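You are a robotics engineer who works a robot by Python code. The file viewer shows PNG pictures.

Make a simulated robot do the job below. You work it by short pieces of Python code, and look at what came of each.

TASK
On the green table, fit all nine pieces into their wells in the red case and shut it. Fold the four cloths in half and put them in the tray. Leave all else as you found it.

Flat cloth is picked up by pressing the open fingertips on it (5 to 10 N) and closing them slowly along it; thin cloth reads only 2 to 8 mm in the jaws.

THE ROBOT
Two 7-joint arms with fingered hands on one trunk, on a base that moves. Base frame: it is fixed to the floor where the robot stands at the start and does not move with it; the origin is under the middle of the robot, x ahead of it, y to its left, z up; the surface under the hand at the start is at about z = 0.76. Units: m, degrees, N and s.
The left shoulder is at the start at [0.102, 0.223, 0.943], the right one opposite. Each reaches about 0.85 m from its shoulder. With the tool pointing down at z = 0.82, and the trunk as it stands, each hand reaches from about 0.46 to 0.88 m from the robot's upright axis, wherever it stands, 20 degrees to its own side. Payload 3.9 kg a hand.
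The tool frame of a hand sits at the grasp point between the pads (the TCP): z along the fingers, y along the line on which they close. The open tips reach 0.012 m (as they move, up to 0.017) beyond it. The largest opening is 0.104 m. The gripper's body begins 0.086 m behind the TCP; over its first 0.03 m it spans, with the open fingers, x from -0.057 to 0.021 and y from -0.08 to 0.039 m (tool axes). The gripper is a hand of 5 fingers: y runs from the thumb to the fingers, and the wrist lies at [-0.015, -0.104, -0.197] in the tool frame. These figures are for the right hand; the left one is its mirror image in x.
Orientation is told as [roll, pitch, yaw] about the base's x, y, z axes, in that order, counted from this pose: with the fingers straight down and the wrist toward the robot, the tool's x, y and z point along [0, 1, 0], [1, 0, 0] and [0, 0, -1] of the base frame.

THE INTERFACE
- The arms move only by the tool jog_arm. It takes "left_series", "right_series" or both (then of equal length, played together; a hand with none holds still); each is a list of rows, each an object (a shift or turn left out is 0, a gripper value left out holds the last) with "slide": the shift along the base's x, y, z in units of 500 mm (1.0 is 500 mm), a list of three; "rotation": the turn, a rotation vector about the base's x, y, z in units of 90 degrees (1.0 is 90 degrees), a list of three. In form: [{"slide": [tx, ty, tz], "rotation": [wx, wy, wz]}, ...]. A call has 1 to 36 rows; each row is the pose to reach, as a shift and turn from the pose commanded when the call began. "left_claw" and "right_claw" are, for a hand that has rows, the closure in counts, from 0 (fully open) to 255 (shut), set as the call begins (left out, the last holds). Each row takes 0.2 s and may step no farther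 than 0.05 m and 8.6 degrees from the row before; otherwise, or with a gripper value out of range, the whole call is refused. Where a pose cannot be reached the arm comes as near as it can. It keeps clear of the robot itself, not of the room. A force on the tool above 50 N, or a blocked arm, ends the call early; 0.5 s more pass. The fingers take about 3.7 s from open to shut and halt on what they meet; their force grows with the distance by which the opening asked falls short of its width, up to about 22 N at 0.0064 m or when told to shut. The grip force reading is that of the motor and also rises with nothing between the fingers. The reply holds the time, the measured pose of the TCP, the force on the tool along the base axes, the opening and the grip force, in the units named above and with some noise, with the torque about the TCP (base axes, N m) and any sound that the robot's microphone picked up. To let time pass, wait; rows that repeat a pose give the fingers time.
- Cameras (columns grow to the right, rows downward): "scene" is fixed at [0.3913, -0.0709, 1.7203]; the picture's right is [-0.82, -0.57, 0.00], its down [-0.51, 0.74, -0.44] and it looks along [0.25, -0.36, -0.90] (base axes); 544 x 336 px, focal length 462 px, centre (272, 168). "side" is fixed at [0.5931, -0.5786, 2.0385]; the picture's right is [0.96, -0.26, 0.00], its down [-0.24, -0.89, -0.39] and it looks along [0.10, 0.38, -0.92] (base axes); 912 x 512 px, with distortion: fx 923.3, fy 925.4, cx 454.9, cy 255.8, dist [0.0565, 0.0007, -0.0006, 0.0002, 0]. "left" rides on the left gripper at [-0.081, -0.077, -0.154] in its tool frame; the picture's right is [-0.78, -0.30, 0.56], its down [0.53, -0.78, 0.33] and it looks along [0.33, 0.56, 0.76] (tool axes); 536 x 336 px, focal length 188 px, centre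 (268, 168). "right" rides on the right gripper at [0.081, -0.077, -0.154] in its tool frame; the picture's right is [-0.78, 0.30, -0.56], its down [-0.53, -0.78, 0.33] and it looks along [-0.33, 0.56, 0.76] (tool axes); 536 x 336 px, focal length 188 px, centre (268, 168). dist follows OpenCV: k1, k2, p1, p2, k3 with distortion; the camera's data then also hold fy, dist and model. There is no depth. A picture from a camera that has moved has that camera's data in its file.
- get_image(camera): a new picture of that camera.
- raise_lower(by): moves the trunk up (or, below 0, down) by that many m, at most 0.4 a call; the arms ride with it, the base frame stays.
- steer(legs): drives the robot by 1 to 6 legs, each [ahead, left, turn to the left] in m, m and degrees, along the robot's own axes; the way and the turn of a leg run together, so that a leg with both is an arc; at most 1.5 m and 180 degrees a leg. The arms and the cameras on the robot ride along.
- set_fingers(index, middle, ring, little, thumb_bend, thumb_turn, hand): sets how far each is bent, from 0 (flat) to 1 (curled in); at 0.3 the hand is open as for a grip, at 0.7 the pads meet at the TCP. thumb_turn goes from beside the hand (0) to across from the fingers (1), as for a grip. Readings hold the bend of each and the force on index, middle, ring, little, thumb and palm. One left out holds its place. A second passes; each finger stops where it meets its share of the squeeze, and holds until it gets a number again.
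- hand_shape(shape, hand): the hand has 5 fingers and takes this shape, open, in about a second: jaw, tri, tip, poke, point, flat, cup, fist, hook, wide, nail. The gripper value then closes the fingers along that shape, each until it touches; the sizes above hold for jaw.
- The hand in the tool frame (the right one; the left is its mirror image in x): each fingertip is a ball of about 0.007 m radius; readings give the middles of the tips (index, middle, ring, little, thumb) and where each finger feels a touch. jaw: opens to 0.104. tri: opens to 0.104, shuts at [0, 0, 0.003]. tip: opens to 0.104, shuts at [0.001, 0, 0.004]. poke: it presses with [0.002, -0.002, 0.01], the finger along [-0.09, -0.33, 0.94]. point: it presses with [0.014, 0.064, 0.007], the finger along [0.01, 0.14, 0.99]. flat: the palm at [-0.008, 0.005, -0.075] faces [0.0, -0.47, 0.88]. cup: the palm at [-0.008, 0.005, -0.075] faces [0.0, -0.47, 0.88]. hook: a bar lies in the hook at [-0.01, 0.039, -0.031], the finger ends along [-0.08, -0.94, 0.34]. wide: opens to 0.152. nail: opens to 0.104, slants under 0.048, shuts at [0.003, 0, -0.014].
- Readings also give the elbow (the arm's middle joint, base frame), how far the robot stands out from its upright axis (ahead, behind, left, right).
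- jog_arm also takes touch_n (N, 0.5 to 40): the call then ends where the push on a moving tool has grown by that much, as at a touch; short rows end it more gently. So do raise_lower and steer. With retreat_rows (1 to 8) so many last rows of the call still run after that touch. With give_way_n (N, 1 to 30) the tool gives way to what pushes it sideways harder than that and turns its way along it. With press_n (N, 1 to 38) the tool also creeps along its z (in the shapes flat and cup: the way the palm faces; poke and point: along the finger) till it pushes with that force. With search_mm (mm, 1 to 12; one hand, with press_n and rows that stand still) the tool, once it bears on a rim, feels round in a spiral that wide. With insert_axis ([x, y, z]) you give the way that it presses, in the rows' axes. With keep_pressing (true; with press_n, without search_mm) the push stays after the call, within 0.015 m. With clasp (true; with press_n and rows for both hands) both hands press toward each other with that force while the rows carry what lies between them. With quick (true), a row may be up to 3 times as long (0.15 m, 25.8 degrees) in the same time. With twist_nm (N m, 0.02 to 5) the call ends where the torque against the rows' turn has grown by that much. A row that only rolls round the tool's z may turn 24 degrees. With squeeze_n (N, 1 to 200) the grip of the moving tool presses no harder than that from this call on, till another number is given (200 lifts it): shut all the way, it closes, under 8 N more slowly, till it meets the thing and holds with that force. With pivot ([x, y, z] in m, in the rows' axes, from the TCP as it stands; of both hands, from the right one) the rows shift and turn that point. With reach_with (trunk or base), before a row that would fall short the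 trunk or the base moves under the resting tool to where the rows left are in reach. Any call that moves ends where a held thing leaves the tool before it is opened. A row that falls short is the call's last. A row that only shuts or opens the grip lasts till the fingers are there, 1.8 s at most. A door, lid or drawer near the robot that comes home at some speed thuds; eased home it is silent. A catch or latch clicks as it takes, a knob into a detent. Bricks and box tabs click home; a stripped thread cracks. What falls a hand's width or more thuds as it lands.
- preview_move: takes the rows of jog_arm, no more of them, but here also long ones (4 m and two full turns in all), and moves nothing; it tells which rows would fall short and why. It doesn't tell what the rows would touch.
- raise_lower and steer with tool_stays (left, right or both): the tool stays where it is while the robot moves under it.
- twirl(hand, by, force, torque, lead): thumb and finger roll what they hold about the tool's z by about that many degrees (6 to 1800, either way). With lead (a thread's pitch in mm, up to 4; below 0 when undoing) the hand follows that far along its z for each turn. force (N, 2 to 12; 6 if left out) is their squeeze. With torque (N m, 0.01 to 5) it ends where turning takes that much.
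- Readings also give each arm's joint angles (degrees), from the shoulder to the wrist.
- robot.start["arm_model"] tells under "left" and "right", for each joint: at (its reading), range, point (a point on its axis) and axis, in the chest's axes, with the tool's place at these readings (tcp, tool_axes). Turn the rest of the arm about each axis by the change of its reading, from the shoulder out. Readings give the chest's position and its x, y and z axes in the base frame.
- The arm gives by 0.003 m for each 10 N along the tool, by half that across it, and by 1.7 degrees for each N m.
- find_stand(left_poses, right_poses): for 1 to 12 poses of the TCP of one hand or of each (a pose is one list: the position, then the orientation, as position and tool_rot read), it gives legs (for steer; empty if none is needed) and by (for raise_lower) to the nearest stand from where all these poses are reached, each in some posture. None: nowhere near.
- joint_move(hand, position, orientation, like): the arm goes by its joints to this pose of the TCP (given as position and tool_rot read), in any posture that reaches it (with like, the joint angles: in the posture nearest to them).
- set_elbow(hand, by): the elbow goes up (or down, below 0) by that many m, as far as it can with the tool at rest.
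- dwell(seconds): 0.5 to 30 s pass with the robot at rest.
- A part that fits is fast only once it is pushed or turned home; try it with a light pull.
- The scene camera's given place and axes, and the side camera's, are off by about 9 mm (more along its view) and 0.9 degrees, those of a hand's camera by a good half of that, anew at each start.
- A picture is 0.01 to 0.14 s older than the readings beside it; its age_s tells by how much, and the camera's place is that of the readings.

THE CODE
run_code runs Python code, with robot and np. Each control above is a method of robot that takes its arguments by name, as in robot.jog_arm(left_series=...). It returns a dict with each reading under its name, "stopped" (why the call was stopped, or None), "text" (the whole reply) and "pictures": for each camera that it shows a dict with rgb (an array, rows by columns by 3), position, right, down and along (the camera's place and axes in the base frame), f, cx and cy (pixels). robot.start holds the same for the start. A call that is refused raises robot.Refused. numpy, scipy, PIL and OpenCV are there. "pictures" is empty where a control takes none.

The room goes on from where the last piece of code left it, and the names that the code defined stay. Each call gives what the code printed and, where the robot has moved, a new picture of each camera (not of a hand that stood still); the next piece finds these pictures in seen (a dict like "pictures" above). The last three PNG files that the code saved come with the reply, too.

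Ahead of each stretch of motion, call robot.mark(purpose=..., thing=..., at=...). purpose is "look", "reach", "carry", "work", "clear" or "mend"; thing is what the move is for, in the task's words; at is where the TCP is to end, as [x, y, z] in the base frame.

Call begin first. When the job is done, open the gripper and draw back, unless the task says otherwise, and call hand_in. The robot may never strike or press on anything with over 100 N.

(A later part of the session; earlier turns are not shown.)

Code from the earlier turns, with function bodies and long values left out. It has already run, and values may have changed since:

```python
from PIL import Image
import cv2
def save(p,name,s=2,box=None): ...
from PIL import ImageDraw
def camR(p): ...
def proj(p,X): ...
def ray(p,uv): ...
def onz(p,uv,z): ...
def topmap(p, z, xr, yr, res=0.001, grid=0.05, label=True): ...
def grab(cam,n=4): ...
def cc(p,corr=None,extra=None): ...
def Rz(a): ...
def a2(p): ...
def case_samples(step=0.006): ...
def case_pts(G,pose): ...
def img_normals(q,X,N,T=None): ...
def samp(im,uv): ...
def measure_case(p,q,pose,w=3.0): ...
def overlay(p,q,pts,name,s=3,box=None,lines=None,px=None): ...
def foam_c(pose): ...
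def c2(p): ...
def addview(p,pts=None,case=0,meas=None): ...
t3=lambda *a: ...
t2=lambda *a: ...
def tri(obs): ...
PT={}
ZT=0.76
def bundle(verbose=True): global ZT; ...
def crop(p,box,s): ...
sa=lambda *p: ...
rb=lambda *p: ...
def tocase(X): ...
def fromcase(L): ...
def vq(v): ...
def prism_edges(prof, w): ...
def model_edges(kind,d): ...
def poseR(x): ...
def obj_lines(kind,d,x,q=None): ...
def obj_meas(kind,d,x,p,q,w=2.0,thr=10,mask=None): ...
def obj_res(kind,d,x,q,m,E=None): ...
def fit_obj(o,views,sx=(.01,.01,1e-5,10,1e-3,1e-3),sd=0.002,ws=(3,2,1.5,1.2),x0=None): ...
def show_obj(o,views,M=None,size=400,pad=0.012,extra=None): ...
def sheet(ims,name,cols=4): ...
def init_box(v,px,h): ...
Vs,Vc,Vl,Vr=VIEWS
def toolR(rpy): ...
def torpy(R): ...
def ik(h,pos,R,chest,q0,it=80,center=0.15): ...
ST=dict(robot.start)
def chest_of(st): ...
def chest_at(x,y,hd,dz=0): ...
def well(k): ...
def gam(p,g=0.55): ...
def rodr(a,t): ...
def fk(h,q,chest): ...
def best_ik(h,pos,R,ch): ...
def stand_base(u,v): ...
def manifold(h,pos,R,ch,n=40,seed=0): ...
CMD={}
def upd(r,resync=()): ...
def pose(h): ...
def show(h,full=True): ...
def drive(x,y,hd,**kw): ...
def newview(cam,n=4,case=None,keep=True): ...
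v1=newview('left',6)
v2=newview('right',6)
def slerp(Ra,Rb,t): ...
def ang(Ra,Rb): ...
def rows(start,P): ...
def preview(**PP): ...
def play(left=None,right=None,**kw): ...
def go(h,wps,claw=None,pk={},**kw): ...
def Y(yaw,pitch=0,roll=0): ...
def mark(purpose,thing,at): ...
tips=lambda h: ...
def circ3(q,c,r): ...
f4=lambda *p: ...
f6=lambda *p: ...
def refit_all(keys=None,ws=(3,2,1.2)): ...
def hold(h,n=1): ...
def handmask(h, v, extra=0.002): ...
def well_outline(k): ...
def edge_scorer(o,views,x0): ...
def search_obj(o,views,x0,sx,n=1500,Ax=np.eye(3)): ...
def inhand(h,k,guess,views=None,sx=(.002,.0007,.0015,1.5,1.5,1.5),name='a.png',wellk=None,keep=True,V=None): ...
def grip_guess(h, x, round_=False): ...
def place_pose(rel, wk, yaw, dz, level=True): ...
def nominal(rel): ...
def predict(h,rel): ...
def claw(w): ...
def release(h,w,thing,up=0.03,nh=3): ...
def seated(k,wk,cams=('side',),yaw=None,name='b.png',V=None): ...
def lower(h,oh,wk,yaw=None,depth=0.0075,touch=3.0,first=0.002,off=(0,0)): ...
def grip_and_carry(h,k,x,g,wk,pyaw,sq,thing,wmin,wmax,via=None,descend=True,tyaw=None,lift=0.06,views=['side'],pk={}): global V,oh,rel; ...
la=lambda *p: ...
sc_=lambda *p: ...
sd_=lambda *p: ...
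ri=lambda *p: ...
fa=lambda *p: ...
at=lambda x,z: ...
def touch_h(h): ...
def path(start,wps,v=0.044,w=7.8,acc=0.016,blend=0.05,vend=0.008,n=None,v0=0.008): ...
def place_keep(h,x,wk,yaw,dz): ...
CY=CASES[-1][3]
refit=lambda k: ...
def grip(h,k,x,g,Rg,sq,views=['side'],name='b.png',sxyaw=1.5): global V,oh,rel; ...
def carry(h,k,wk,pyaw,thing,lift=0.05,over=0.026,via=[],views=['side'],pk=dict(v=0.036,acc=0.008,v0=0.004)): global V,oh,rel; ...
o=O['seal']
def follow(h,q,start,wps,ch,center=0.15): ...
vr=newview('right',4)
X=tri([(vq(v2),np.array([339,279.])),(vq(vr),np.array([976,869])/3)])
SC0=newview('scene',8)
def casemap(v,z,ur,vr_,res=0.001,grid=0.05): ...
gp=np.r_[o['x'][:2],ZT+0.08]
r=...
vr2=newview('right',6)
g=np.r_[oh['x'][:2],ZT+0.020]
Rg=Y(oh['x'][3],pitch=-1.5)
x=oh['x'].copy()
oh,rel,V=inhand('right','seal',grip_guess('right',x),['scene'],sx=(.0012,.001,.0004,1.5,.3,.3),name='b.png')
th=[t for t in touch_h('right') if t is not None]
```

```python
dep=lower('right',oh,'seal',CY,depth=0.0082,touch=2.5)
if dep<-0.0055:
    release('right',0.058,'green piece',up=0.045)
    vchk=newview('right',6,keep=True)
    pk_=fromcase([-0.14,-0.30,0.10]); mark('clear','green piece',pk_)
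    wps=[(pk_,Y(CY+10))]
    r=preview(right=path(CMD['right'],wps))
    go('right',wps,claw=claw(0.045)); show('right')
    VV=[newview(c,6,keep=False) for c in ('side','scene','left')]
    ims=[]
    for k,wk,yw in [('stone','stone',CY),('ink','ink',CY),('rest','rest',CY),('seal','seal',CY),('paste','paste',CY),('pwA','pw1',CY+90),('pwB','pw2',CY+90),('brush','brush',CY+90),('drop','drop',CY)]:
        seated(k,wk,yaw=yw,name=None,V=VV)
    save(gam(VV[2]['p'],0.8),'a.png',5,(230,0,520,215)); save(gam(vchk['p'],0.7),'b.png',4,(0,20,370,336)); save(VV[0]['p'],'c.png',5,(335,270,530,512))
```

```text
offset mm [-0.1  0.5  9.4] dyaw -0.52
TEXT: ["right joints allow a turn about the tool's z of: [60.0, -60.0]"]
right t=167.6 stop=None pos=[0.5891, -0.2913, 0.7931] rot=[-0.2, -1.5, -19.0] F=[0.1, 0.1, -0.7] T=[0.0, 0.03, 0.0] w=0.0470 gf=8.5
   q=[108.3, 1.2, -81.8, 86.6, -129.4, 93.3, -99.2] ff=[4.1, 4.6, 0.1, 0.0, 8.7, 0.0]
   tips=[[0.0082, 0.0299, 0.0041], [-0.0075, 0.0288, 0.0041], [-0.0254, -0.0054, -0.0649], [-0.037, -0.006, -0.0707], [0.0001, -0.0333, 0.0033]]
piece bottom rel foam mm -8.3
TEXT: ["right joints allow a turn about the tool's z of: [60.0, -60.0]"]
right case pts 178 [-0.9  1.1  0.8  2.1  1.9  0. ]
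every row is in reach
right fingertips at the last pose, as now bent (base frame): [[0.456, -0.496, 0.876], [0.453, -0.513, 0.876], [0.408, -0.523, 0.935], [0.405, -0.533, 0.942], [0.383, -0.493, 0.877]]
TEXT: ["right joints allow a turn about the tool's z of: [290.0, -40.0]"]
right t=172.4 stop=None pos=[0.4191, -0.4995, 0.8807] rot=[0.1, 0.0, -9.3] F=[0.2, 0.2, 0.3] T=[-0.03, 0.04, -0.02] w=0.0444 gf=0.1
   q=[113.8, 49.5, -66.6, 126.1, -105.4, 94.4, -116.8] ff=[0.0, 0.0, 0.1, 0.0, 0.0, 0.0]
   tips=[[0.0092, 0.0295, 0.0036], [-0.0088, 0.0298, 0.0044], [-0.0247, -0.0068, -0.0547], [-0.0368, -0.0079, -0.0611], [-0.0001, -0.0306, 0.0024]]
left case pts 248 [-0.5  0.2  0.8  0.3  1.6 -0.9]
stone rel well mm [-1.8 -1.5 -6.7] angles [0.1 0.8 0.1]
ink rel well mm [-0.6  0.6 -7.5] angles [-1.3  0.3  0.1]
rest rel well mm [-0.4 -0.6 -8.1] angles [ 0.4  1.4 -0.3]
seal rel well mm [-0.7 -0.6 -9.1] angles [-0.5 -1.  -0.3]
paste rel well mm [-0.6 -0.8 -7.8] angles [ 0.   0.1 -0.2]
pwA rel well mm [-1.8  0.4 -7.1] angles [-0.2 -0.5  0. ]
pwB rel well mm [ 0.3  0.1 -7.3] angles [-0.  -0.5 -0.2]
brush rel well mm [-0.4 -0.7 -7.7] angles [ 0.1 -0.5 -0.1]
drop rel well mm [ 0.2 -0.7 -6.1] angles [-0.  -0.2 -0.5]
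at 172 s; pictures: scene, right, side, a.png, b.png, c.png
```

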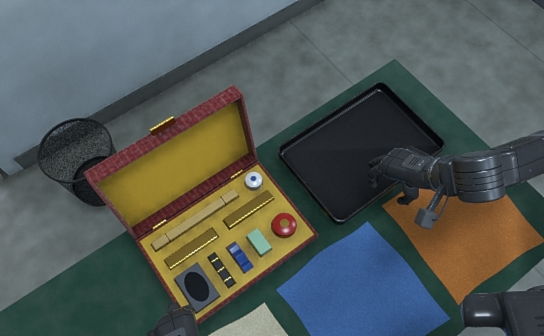

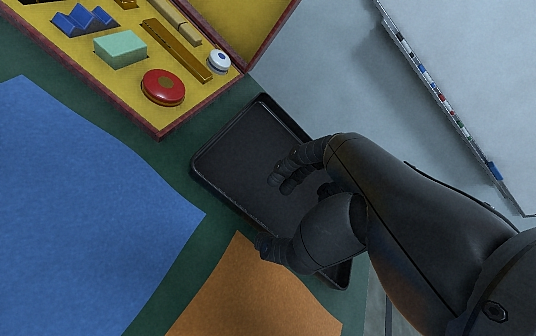

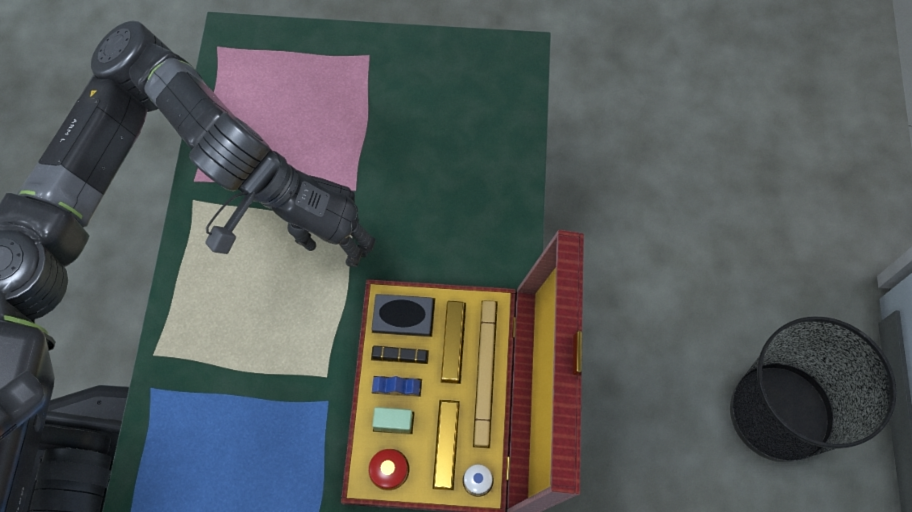

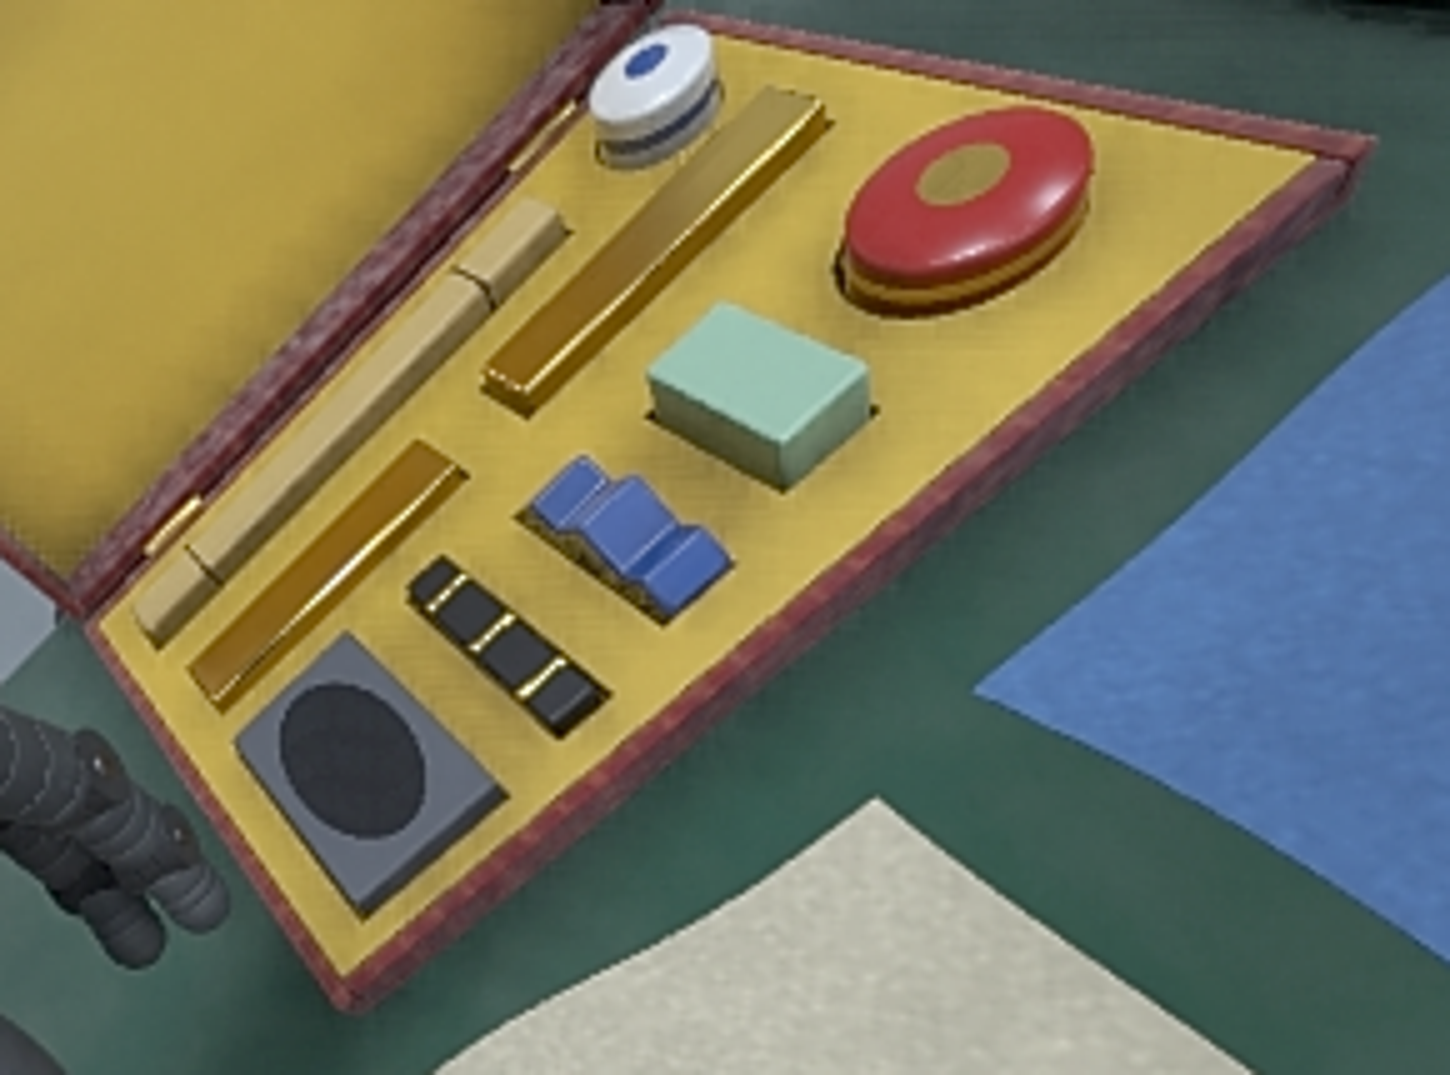

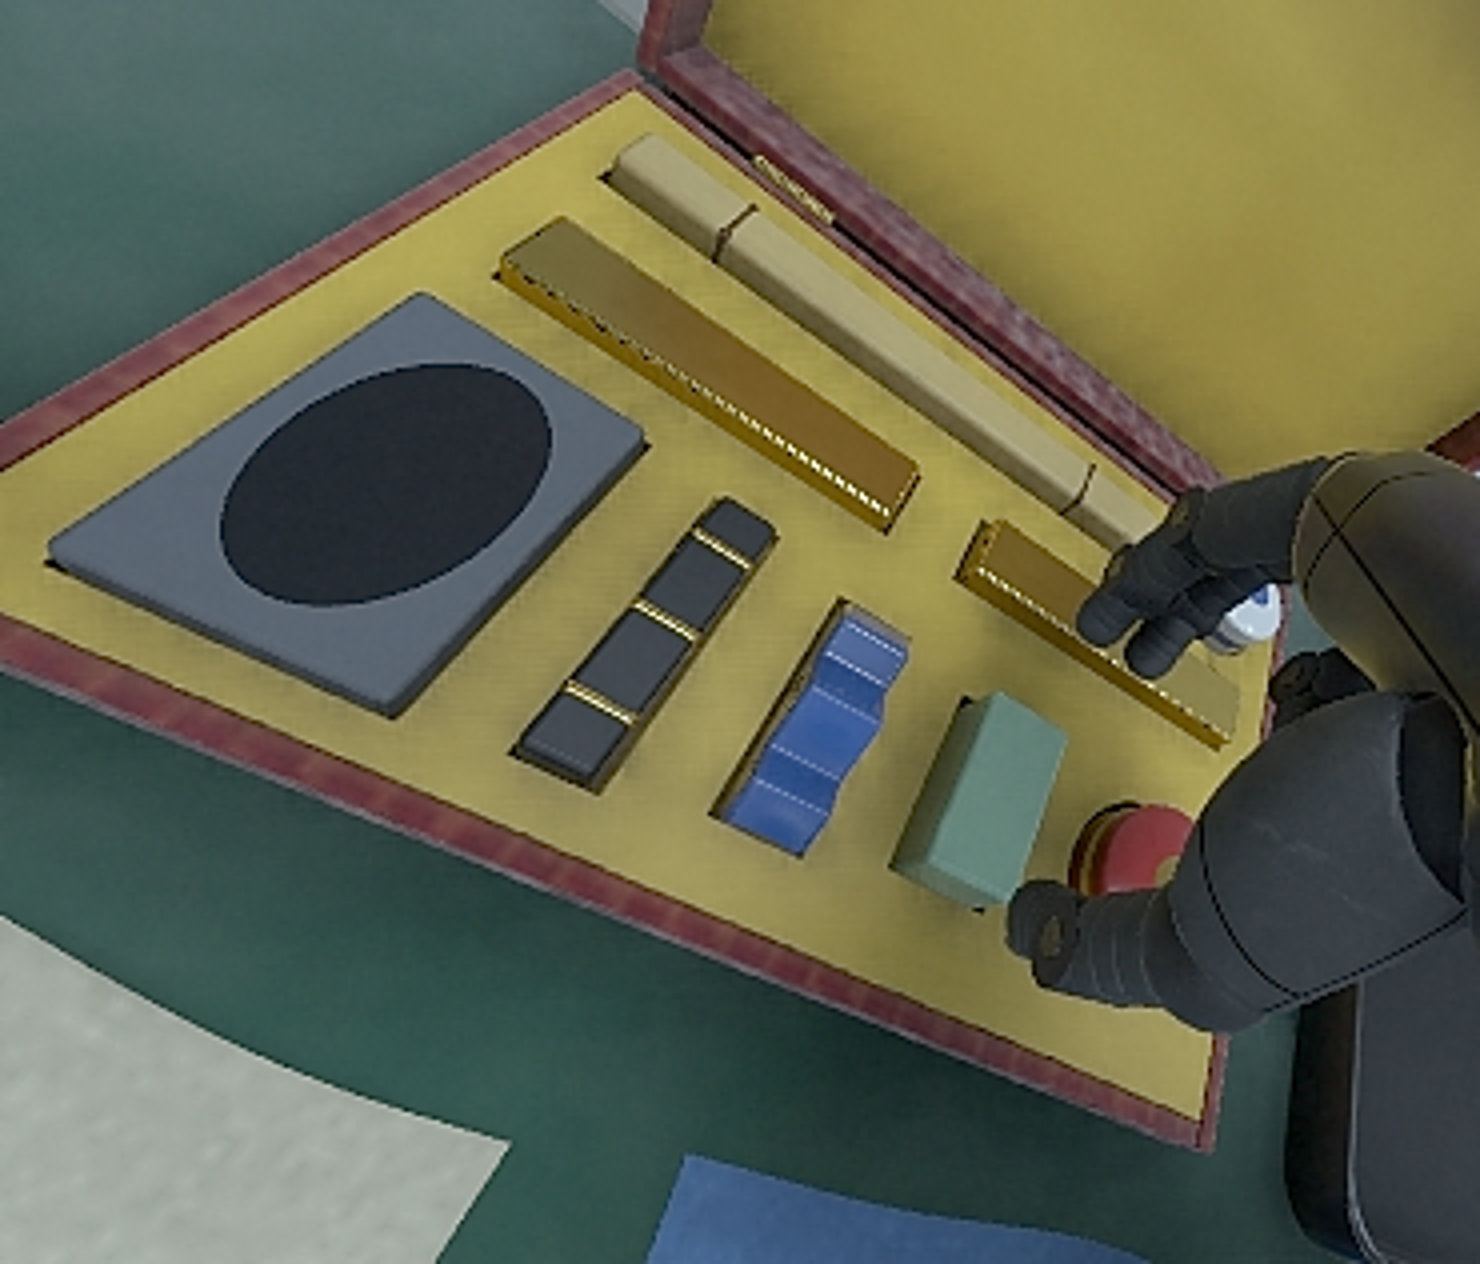

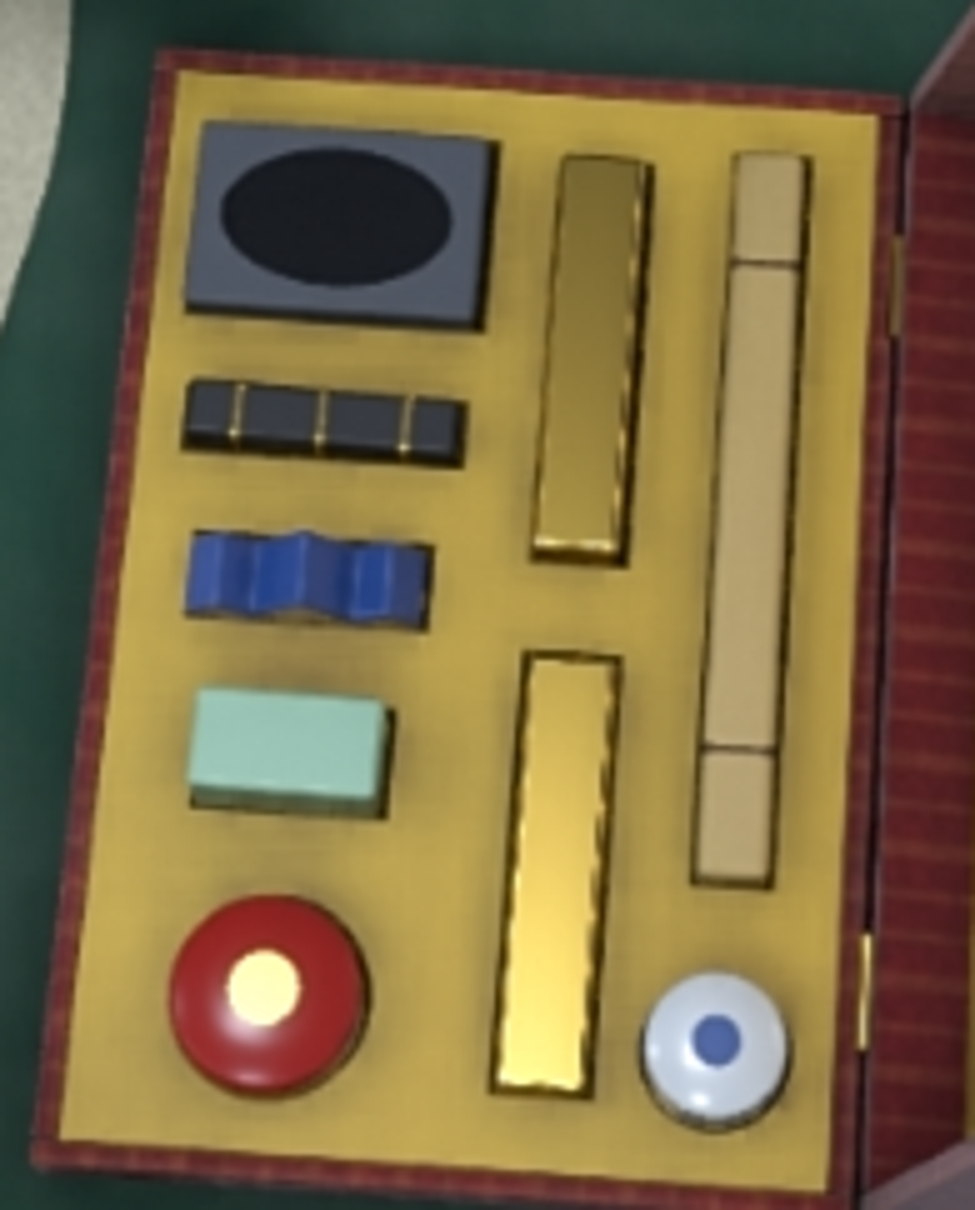

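```python
for k in ['lidL','lidR','lidLb','lidRb','tabL','tabR']: print(k,np.round(tocase(PT[k]),4))
lb=lambda *p: np.array(p)/8+[350,40]
print(np.round(tocase(tri([(vq(Vs),a2((922,535))),(vq(Vc),sa(627,1080)),(vq(Vl),lb(450,383))])),4))
print(np.round(tocase(tri([(vq(Vs),a2((890,1240))),(vq(Vc),sa(1165,730)),(vq(Vr),rb(523,1072))])),4))
HU,HZ=0.109,0.0005
def lidpt(a,b,v,phi):
    f=np.radians(phi); return fromcase([HU-a*np.cos(f)+b*np.sin(f),v,HZ+a*np.sin(f)+b*np.cos(f)])
def lidbox(a0,a1,b0,b1,w,phi):
    C=lambda i,j,k: lidpt((a0,a1)[i],(b0,b1)[j],(-w,w)[k],phi); L=[]
    for i in(0,1):
        for j in(0,1): L+=[[C(i,j,0),C(i,j,1)],[C(i,0,j),C(i,1,j)],[C(0,i,j),C(1,i,j)]]
    return L
LID=dict(L=0.219,T=0.0325,tl=0.238,t0=0.0225,t1=0.028)
def lidlines(phi): return lidbox(0,LID['L'],0,LID['T'],0.159,phi)+lidbox(LID['L'],LID['tl'],LID['t0'],LID['t1'],0.025,phi)
ims=[]
for v,h in((v1,26),(Vs,32),(Vc,22),(Vr,18)):
    c=np.round(proj(vq(v),lidpt(0.228,0.025,0,101))); ims.append(overlay(gam(v['p'],0.7),vq(v),None,None,700/(2*h),(c[0]-h,c[1]-h,c[0]+h,c[1]+h),lidlines(101)))
sheet(ims,'a.png',2)
overlay(Vs['p'],vq(Vs),None,'b.png',4,(490,215,600,512),lidlines(101))
```

```text
lidL [0.1509 0.1594 0.2174]
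lidR [ 0.1503 -0.1594  0.2163]
lidLb [0.1834 0.1602 0.2098]
lidRb [ 0.182  -0.1594  0.2116]
tabL [0.1765 0.0242 0.231 ]
tabR [ 0.1767 -0.0244  0.2304]
[0.1101 0.0999 0.002 ]
[ 0.1102 -0.0995  0.0021]
at 172 s; pictures: a.png, b.png
```

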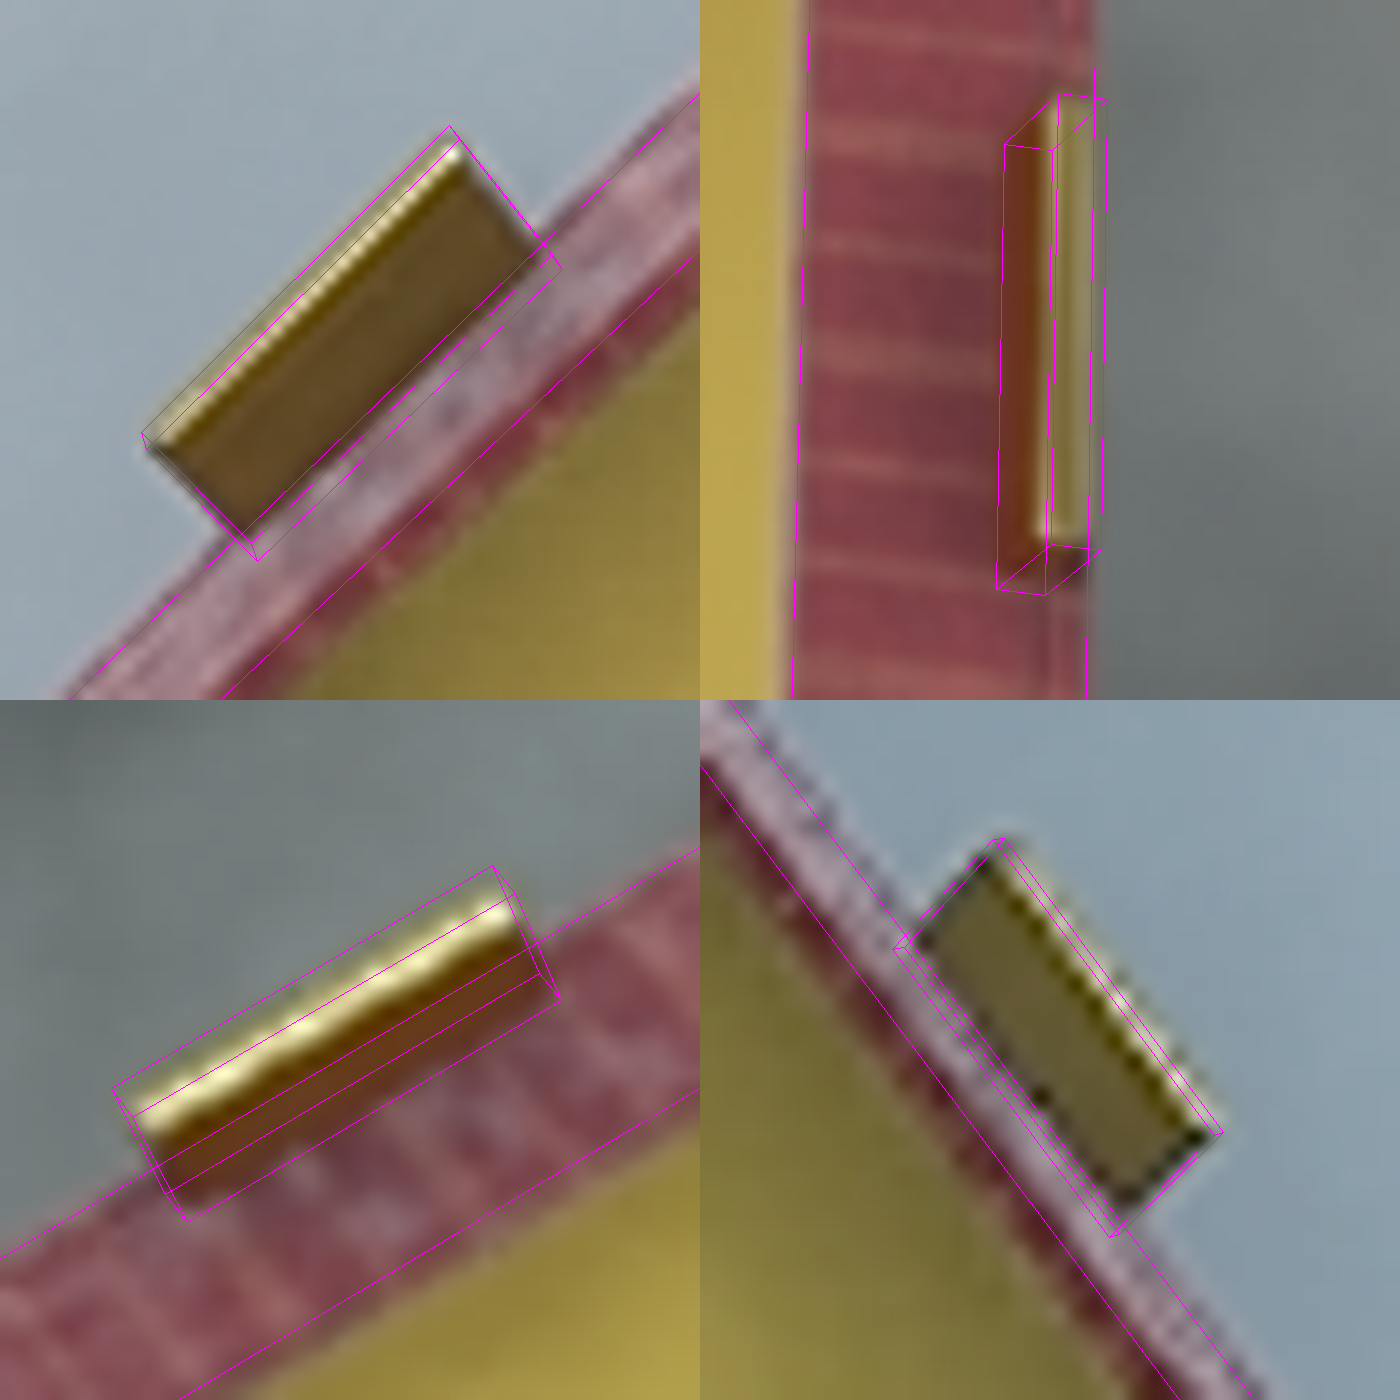

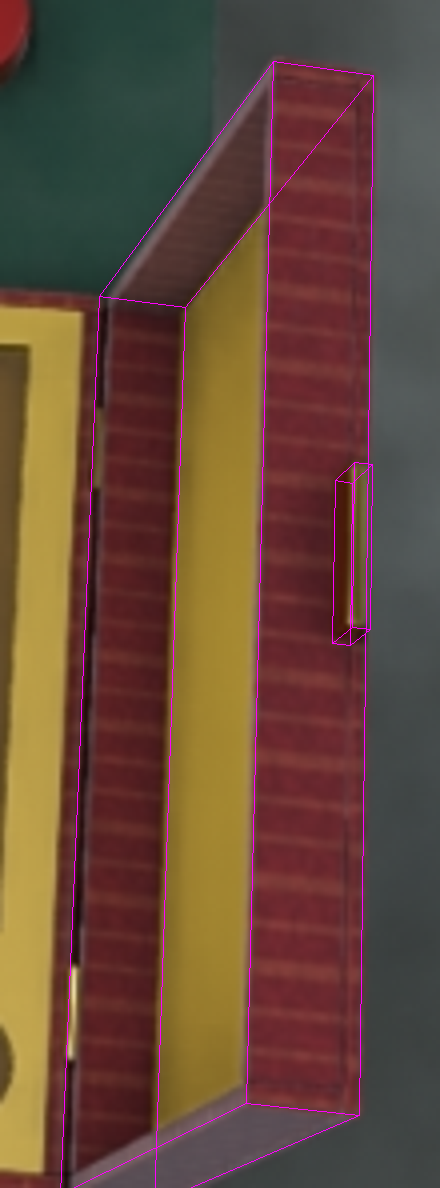

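```python
HU,HZ=0.110,0.001
def lid_pose_f(phi,th,psi,t=0.0285,a=0.230,b=0.036,v=-0.004):
    R=Y(CY+psi,pitch=th); return lidpt(a,b,v,phi)-R@[0,t,0.004],R
def lid_pose_t(phi,th,psi,t=0.023,a=0.2305,b=0.0145,v=0.006):
    R=Y(CY+psi,pitch=th); return lidpt(a,b,v,phi)-R@[0,-t,0.003],R
ch=chest_of(ST); q=np.array(ST['left_joint angles'])
for thE,psE in [(-45,-25),(-40,-35),(-35,-30)]:
    print(thE,psE); q=np.array(ST['left_joint angles'])
    K=[lid_pose_f(102,-24,0,a=0.255),lid_pose_f(102,-22,0),lid_pose_f(93,-15,0),lid_pose_f(84,-8,0)]+[lid_pose_t(f,np.interp(f,[0,25,50,75],[thE,thE+8,thE/2,-9]),np.interp(f,[0,75],[psE,0])) for f in (70,60,45,30,15,0,-2)]
    st=CMD['left']
    for k in K:
        q,e,m,pts=follow('left',q,st,[k],ch); st=k
        print('  ',np.round(tocase(k[0]),3),np.round(q),round(e,3),round(m),'elbow',np.round(tocase(pts[3]),2),'wrist',np.round(tocase(pts[5]),2))
```

```text
-45 -25
   [ 0.171 -0.004  0.235] [116.  17. -57.  58.  41. -72.  34.] 0.0 23 elbow [-0.22  0.16  0.21] wrist [-0.01  0.01  0.37]
   [ 0.165 -0.004  0.212] [113.  18. -56.  61.  40. -74.  34.] 0.0 41 elbow [-0.22  0.16  0.2 ] wrist [-0.01  0.01  0.36]
   [ 0.129 -0.004  0.225] [118.  19. -58.  62.  48. -82.  34.] 0.0 33 elbow [-0.22  0.17  0.22] wrist [-0.02  0.01  0.39]
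   [ 0.093 -0.004  0.233] [122.  21. -62.  63.  57. -89.  36.] 0.0 26 elbow [-0.23  0.17  0.24] wrist [-0.04  0.01  0.41]
   [0.067 0.005 0.23 ] [121.  28. -64.  77.  59. -88.  41.] 0.0 26 elbow [-0.24  0.21  0.23] wrist [-0.08  0.02  0.4 ]
   [0.028 0.004 0.217] [119.  36. -64.  94.  58. -86.  47.] 0.0 27 elbow [-0.26  0.25  0.22] wrist [-0.13  0.03  0.38]
   [-0.024  0.003  0.187] [111.  47. -61. 116.  52. -81.  54.] 0.0 28 elbow [-0.29  0.3   0.18] wrist [-0.2   0.05  0.32]
   [-0.066  0.002  0.144] [ 97.  55. -56. 132.  40. -73.  59.] 0.0 12 elbow [-0.33  0.33  0.13] wrist [-0.25  0.07  0.25]
   [-0.094  0.001  0.092] [ 75.  62. -49. 141.  25. -61.  61.] 0.0 3 elbow [-0.38  0.36  0.08] wrist [-0.28  0.09  0.18]
   [-0.108  0.     0.034] [ 49.  63. -39. 142.   7. -45.  61.] 0.0 2 elbow [-0.44  0.36  0.03] wrist [-0.29  0.1   0.1 ]
   [-0.108  0.     0.026] [ 45.  62. -37. 141.   7. -44.  59.] 0.0 3 elbow [-0.44  0.36  0.02] wrist [-0.3   0.1   0.09]
-40 -35
   [ 0.171 -0.004  0.235] [116.  17. -57.  58.  41. -72.  34.] 0.0 23 elbow [-0.22  0.16  0.21] wrist [-0.01  0.01  0.37]
   [ 0.165 -0.004  0.212] [113.  18. -56.  61.  40. -74.  34.] 0.0 41 elbow [-0.22  0.16  0.2 ] wrist [-0.01  0.01  0.36]
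   [ 0.129 -0.004  0.225] [118.  19. -58.  62.  48. -82.  34.] 0.0 33 elbow [-0.22  0.17  0.22] wrist [-0.02  0.01  0.39]
   [ 0.093 -0.004  0.233] [122.  21. -62.  63.  57. -89.  36.] 0.0 26 elbow [-0.23  0.17  0.24] wrist [-0.04  0.01  0.41]
   [0.067 0.005 0.23 ] [121.  28. -64.  77.  59. -88.  40.] 0.0 26 elbow [-0.24  0.21  0.24] wrist [-0.07  0.03  0.4 ]
   [0.028 0.003 0.217] [119.  36. -64.  93.  60. -86.  44.] 0.0 28 elbow [-0.26  0.25  0.22] wrist [-0.12  0.04  0.38]
   [-0.023  0.001  0.186] [111.  47. -60. 113.  58. -79.  48.] 0.0 31 elbow [-0.29  0.3   0.18] wrist [-0.19  0.06  0.33]
   [-0.065 -0.001  0.143] [ 98.  56. -55. 128.  51. -69.  50.] 0.0 16 elbow [-0.34  0.34  0.14] wrist [-0.24  0.08  0.26]
   [-0.094 -0.002  0.09 ] [ 79.  64. -49. 136.  41. -53.  49.] 0.0 8 elbow [-0.39  0.36  0.1 ] wrist [-0.26  0.1   0.19]
   [-0.108 -0.003  0.033] [ 57.  69. -43. 136.  30. -33.  47.] 0.0 7 elbow [-0.44  0.37  0.07] wrist [-0.27  0.13  0.12]
   [-0.108 -0.003  0.025] [ 54.  68. -41. 136.  29. -33.  47.] 0.0 8 elbow [-0.44  0.37  0.06] wrist [-0.27  0.13  0.11]
-35 -30
   [ 0.171 -0.004  0.235] [116.  17. -57.  58.  41. -72.  34.] 0.0 23 elbow [-0.22  0.16  0.21] wrist [-0.01  0.01  0.37]
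   [ 0.165 -0.004  0.212] [113.  18. -56.  61.  40. -74.  34.] 0.0 41 elbow [-0.22  0.16  0.2 ] wrist [-0.01  0.01  0.36]
   [ 0.129 -0.004  0.225] [118.  19. -58.  62.  48. -82.  34.] 0.0 33 elbow [-0.22  0.17  0.22] wrist [-0.02  0.01  0.39]
   [ 0.093 -0.004  0.233] [122.  21. -62.  63.  57. -89.  36.] 0.0 26 elbow [-0.23  0.17  0.24] wrist [-0.04  0.01  0.41]
   [0.067 0.005 0.23 ] [122.  28. -64.  76.  60. -89.  40.] 0.0 26 elbow [-0.24  0.21  0.24] wrist [-0.07  0.02  0.4 ]
   [0.029 0.004 0.216] [120.  35. -64.  91.  61. -87.  45.] 0.0 27 elbow [-0.26  0.25  0.22] wrist [-0.12  0.03  0.38]
   [-0.022  0.002  0.185] [114.  45. -62. 111.  60. -82.  49.] 0.0 29 elbow [-0.29  0.29  0.19] wrist [-0.18  0.05  0.34]
   [-0.064 -0.     0.141] [103.  54. -58. 126.  54. -75.  52.] 0.0 18 elbow [-0.32  0.33  0.15] wrist [-0.23  0.07  0.28]
   [-0.092 -0.001  0.089] [ 86.  61. -54. 136.  44. -63.  52.] 0.0 8 elbow [-0.37  0.35  0.11] wrist [-0.26  0.09  0.21]
   [-0.106 -0.003  0.031] [ 65.  66. -48. 138.  31. -46.  50.] 0.0 6 elbow [-0.42  0.37  0.07] wrist [-0.27  0.11  0.13]
   [-0.106 -0.003  0.023] [ 62.  65. -46. 138.  29. -45.  50.] 0.0 6 elbow [-0.42  0.37  0.06] wrist [-0.27  0.11  0.12]
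at 172 s; pictures: none, as the robot has not moved
```

```python
def tolid(X,phi):
    c=tocase(X); f=np.radians(phi); du,dz=c[...,0]-HU,c[...,2]-HZ
    return np.stack([-du*np.cos(f)+dz*np.sin(f),du*np.sin(f)+dz*np.cos(f),c[...,1]],-1)
PH0=100.7
pre=lid_pose_f(PH0,-23,0,t=0.037,a=0.256,b=0.046)
wps=[(fromcase([0.03,0.03,0.262]),Y(CY-3,pitch=-16),0.06),(pre[0]+[0,0,0.012],pre[1],0.012),pre]
P=path(CMD['left'],wps); r=preview(left=P)
for p,R in P: print(np.round(tolid(np.array([p+R@[0,0.037,0.004],p+R@[0,-0.037,0.003]]),PH0),3).tolist())
```

```text
every row is in reach
left fingertips at the last pose, as now bent (base frame): [[0.831, -0.34, 1.019], [0.837, -0.324, 1.021], [0.789, -0.289, 1.061], [0.789, -0.278, 1.066], [0.782, -0.313, 0.998]]
[[0.073, -0.229, 0.143], [0.059, -0.3, 0.157]]
[[0.095, -0.212, 0.13], [0.079, -0.283, 0.142]]
[[0.125, -0.189, 0.11], [0.106, -0.26, 0.121]]
[[0.156, -0.166, 0.091], [0.133, -0.236, 0.1]]
[[0.186, -0.143, 0.071], [0.161, -0.212, 0.079]]
[[0.217, -0.12, 0.052], [0.188, -0.188, 0.058]]
[[0.242, -0.091, 0.034], [0.211, -0.158, 0.038]]
[[0.257, -0.054, 0.02], [0.223, -0.12, 0.022]]
[[0.262, -0.014, 0.01], [0.225, -0.078, 0.011]]
[[0.265, 0.018, 0.002], [0.227, -0.045, 0.003]]
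[[0.266, 0.04, -0.003], [0.226, -0.022, -0.003]]
[[0.256, 0.046, -0.004], [0.216, -0.016, -0.004]]
at 172 s; pictures: scene, side
```

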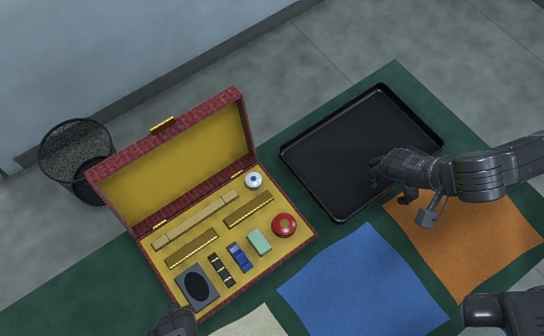

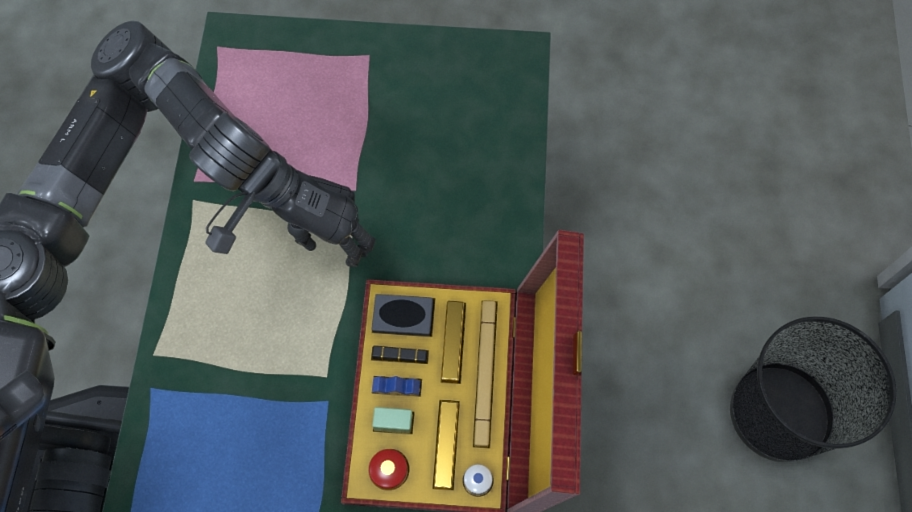

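```python
v1=newview('side',2,keep=False); v2=newview('scene',2,keep=False); v3=newview('left',2,keep=False)
overlay(v1['p'],vq(v1),None,'a.png',1.5,None,lidlines(PH0))
overlay(v2['p'],vq(v2),None,'b.png',2.5,None,lidlines(PH0))
overlay(v3['p'],vq(v3),None,'c.png',2.5,None,lidlines(PH0))
print(LID, PH0)
print(tocase(pre[0]), torpy(pre[1]))
for p,R in P: print(np.round(tocase(p),3), np.round(torpy(R),1))
print(ST.keys())
```

```text
left case pts 245 [-0.5  0.2  0.8  0.3  1.5 -1. ]
{'L': 0.219, 'T': 0.0325, 'tl': 0.238, 't0': 0.0225, 't1': 0.028} 100.7
[ 0.16710924 -0.004       0.23323318] [  0.         -23.         -19.31115378]
[-0.137  0.15   0.118] [  0.2  -0.9 -29.9]
[-0.117  0.136  0.136] [  0.3  -2.7 -29. ]
[-0.09   0.116  0.159] [  0.4  -5.2 -27.8]
[-0.061  0.096  0.184] [  0.4  -7.8 -26.5]
[-0.033  0.075  0.208] [  0.3 -10.3 -25.2]
[-0.004  0.055  0.232] [  0.2 -12.9 -23.9]
[0.029 0.036 0.25 ] [  0.1 -15.5 -22.7]
[0.068 0.021 0.256] [  0.1 -17.9 -21.5]
[0.108 0.011 0.252] [  0.  -20.  -20.6]
[0.141 0.002 0.248] [  0.  -21.7 -19.9]
[ 0.163 -0.003  0.245] [  0.  -22.8 -19.4]
[ 0.167 -0.004  0.233] [  0.  -23.  -19.3]
dict_keys(['stopped', 'text', 'clock', 'left_position', 'left_tool_rot', 'left_force', 'left_torque', 'left_grip_width', 'left_grip_force', 'left_shape', 'left_bend', 'left_finger forces', 'left_fingertips', 'left_joint angles', 'left_elbow', 'right_position', 'right_tool_rot', 'right_force', 'right_torque', 'right_grip_width', 'right_grip_force', 'right_shape', 'right_bend', 'right_finger forces', 'right_fingertips', 'right_joint angles', 'right_elbow', 'trunk travel left (down, up)', 'robot x, y, heading', 'stands out', 'chest position', 'chest axes', 'pictures', 'arm_model', "left joints allow a turn about the tool's z of", 'left_mean force', 'left_touch',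 'right_mean force', 'stopped in row 9 (left hand)', 'stopped in row 4 (left hand)', 'stopped in row 8 (left hand)', 'stopped in row 5 (left hand)', 'stopped in row 6 (left hand)', "right joints allow a turn about the tool's z of", 'right_touch'])
at 172 s; pictures: a.png, b.png, c.png
```

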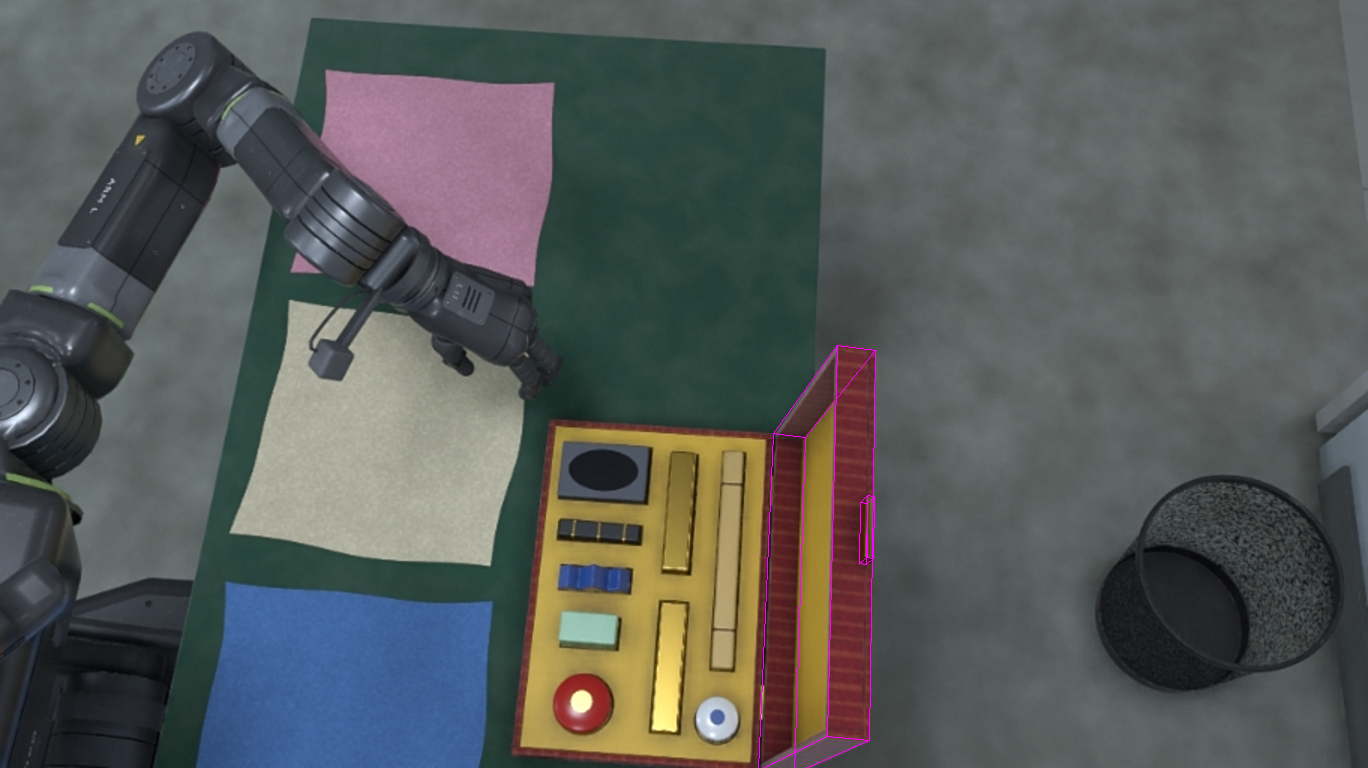

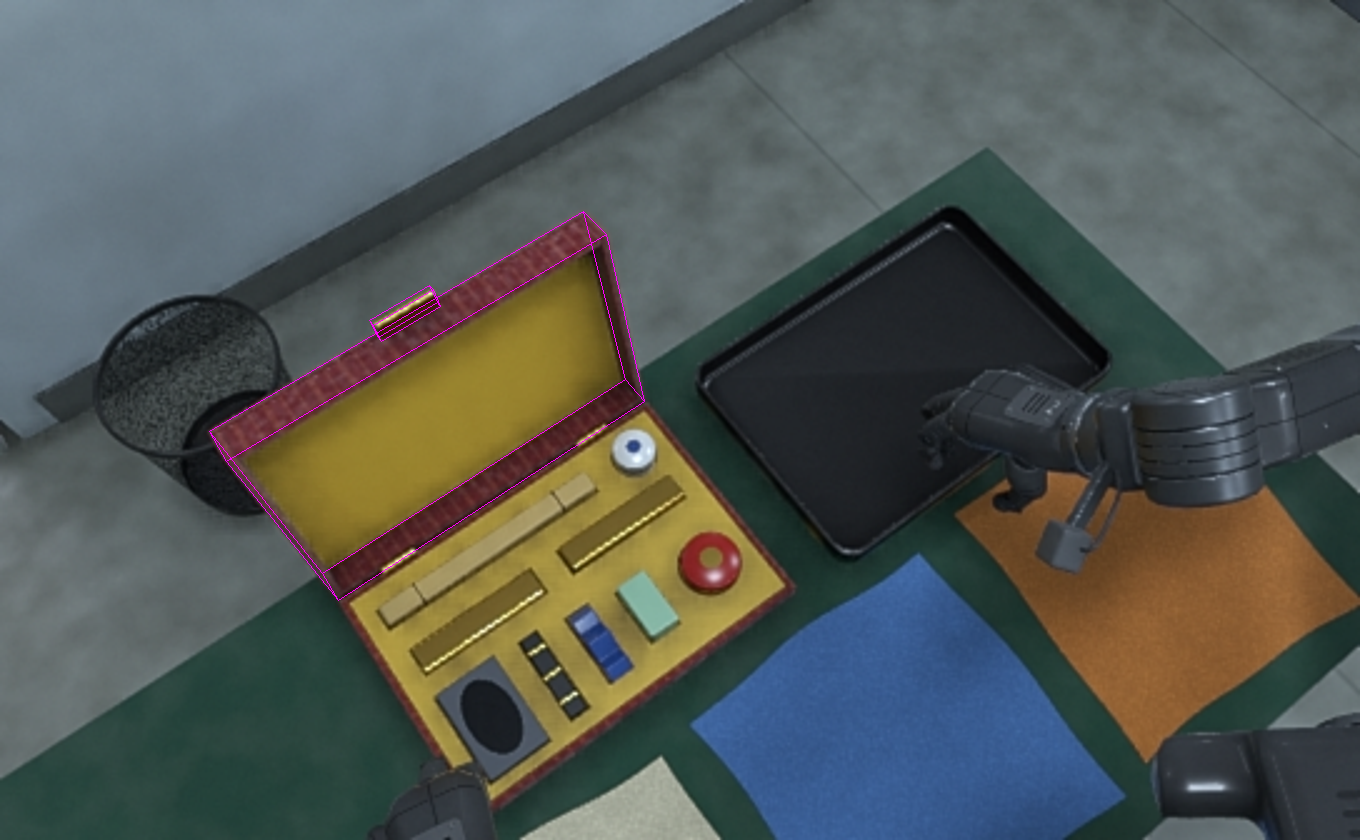

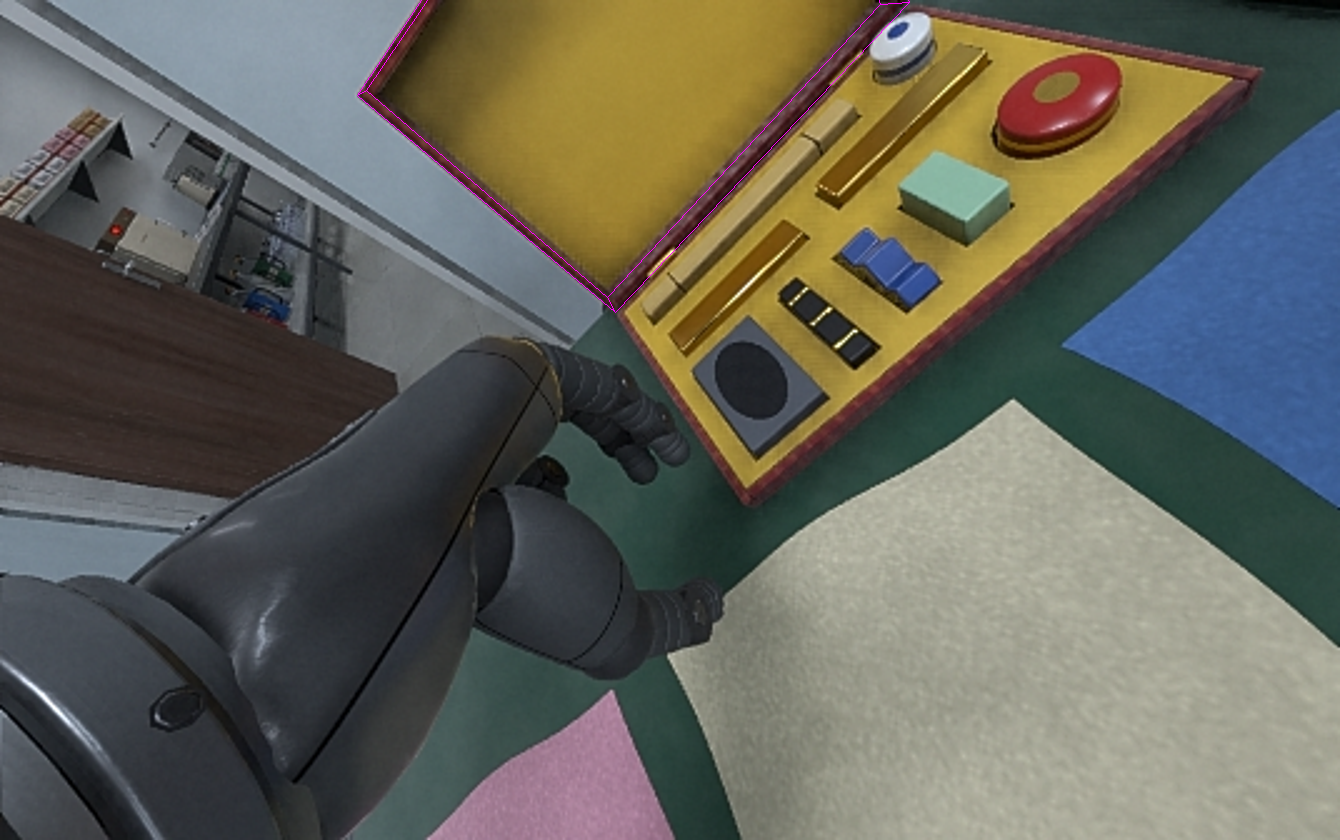

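```python
mark('reach','red case lid',pre[0])
r=play(left=P,left_claw=claw(0.060)); show('left')
print(np.round(tolid(tips('left'),PH0),4))
v1=newview('side',2,keep=False); v2=newview('scene',2,keep=False); v3=newview('left',2,keep=False)
c=proj(vq(v1),lidpt(0.23,0.025,0,PH0)[None])[0]
overlay(v1['p'],vq(v1),tips('left'),'a.png',5,(c[0]-120,c[1]-80,c[0]+80,c[1]+80),lidlines(PH0))
c=proj(vq(v2),lidpt(0.23,0.025,0,PH0)[None])[0]
overlay(v2['p'],vq(v2),tips('left'),'b.png',6,(c[0]-80,c[1]-60,c[0]+80,c[1]+80),lidlines(PH0))
overlay(v3['p'],vq(v3),tips('left'),'c.png',2.5,None,lidlines(PH0))
```

```text
TEXT: ["left joints allow a turn about the tool's z of: [60.0, -60.0]"]
left t=175.2 stop=None pos=[0.8075, -0.3215, 1.0131] rot=[-0.1, -23.1, -19.5] F=[0.7, 0.5, -0.3] T=[-0.06, 0.02, -0.12] w=0.0607 gf=0.0
   q=[119.6, 20.2, -66.9, 59.3, 48.7, -69.5, 37.1] ff=[0.0, 0.1, 0.0, 0.1, 0.0, 0.0]
   tips=[[-0.0091, 0.0369, 0.0043], [0.0078, 0.0369, 0.0046], [0.0254, -0.0071, -0.0561], [0.0355, -0.008, -0.062], [0.0003, -0.0379, 0.0028]]
[[ 0.256   0.0463 -0.013 ]
 [ 0.2557  0.0466  0.0039]
 [ 0.2817 -0.0237  0.0218]
 [ 0.2861 -0.0277  0.0319]
 [ 0.2156 -0.0166 -0.0034]]
left case pts 10 [0. 0. 0. 0. 0. 0.]
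at 175 s; pictures: scene, left, side, a.png, b.png, c.png
```

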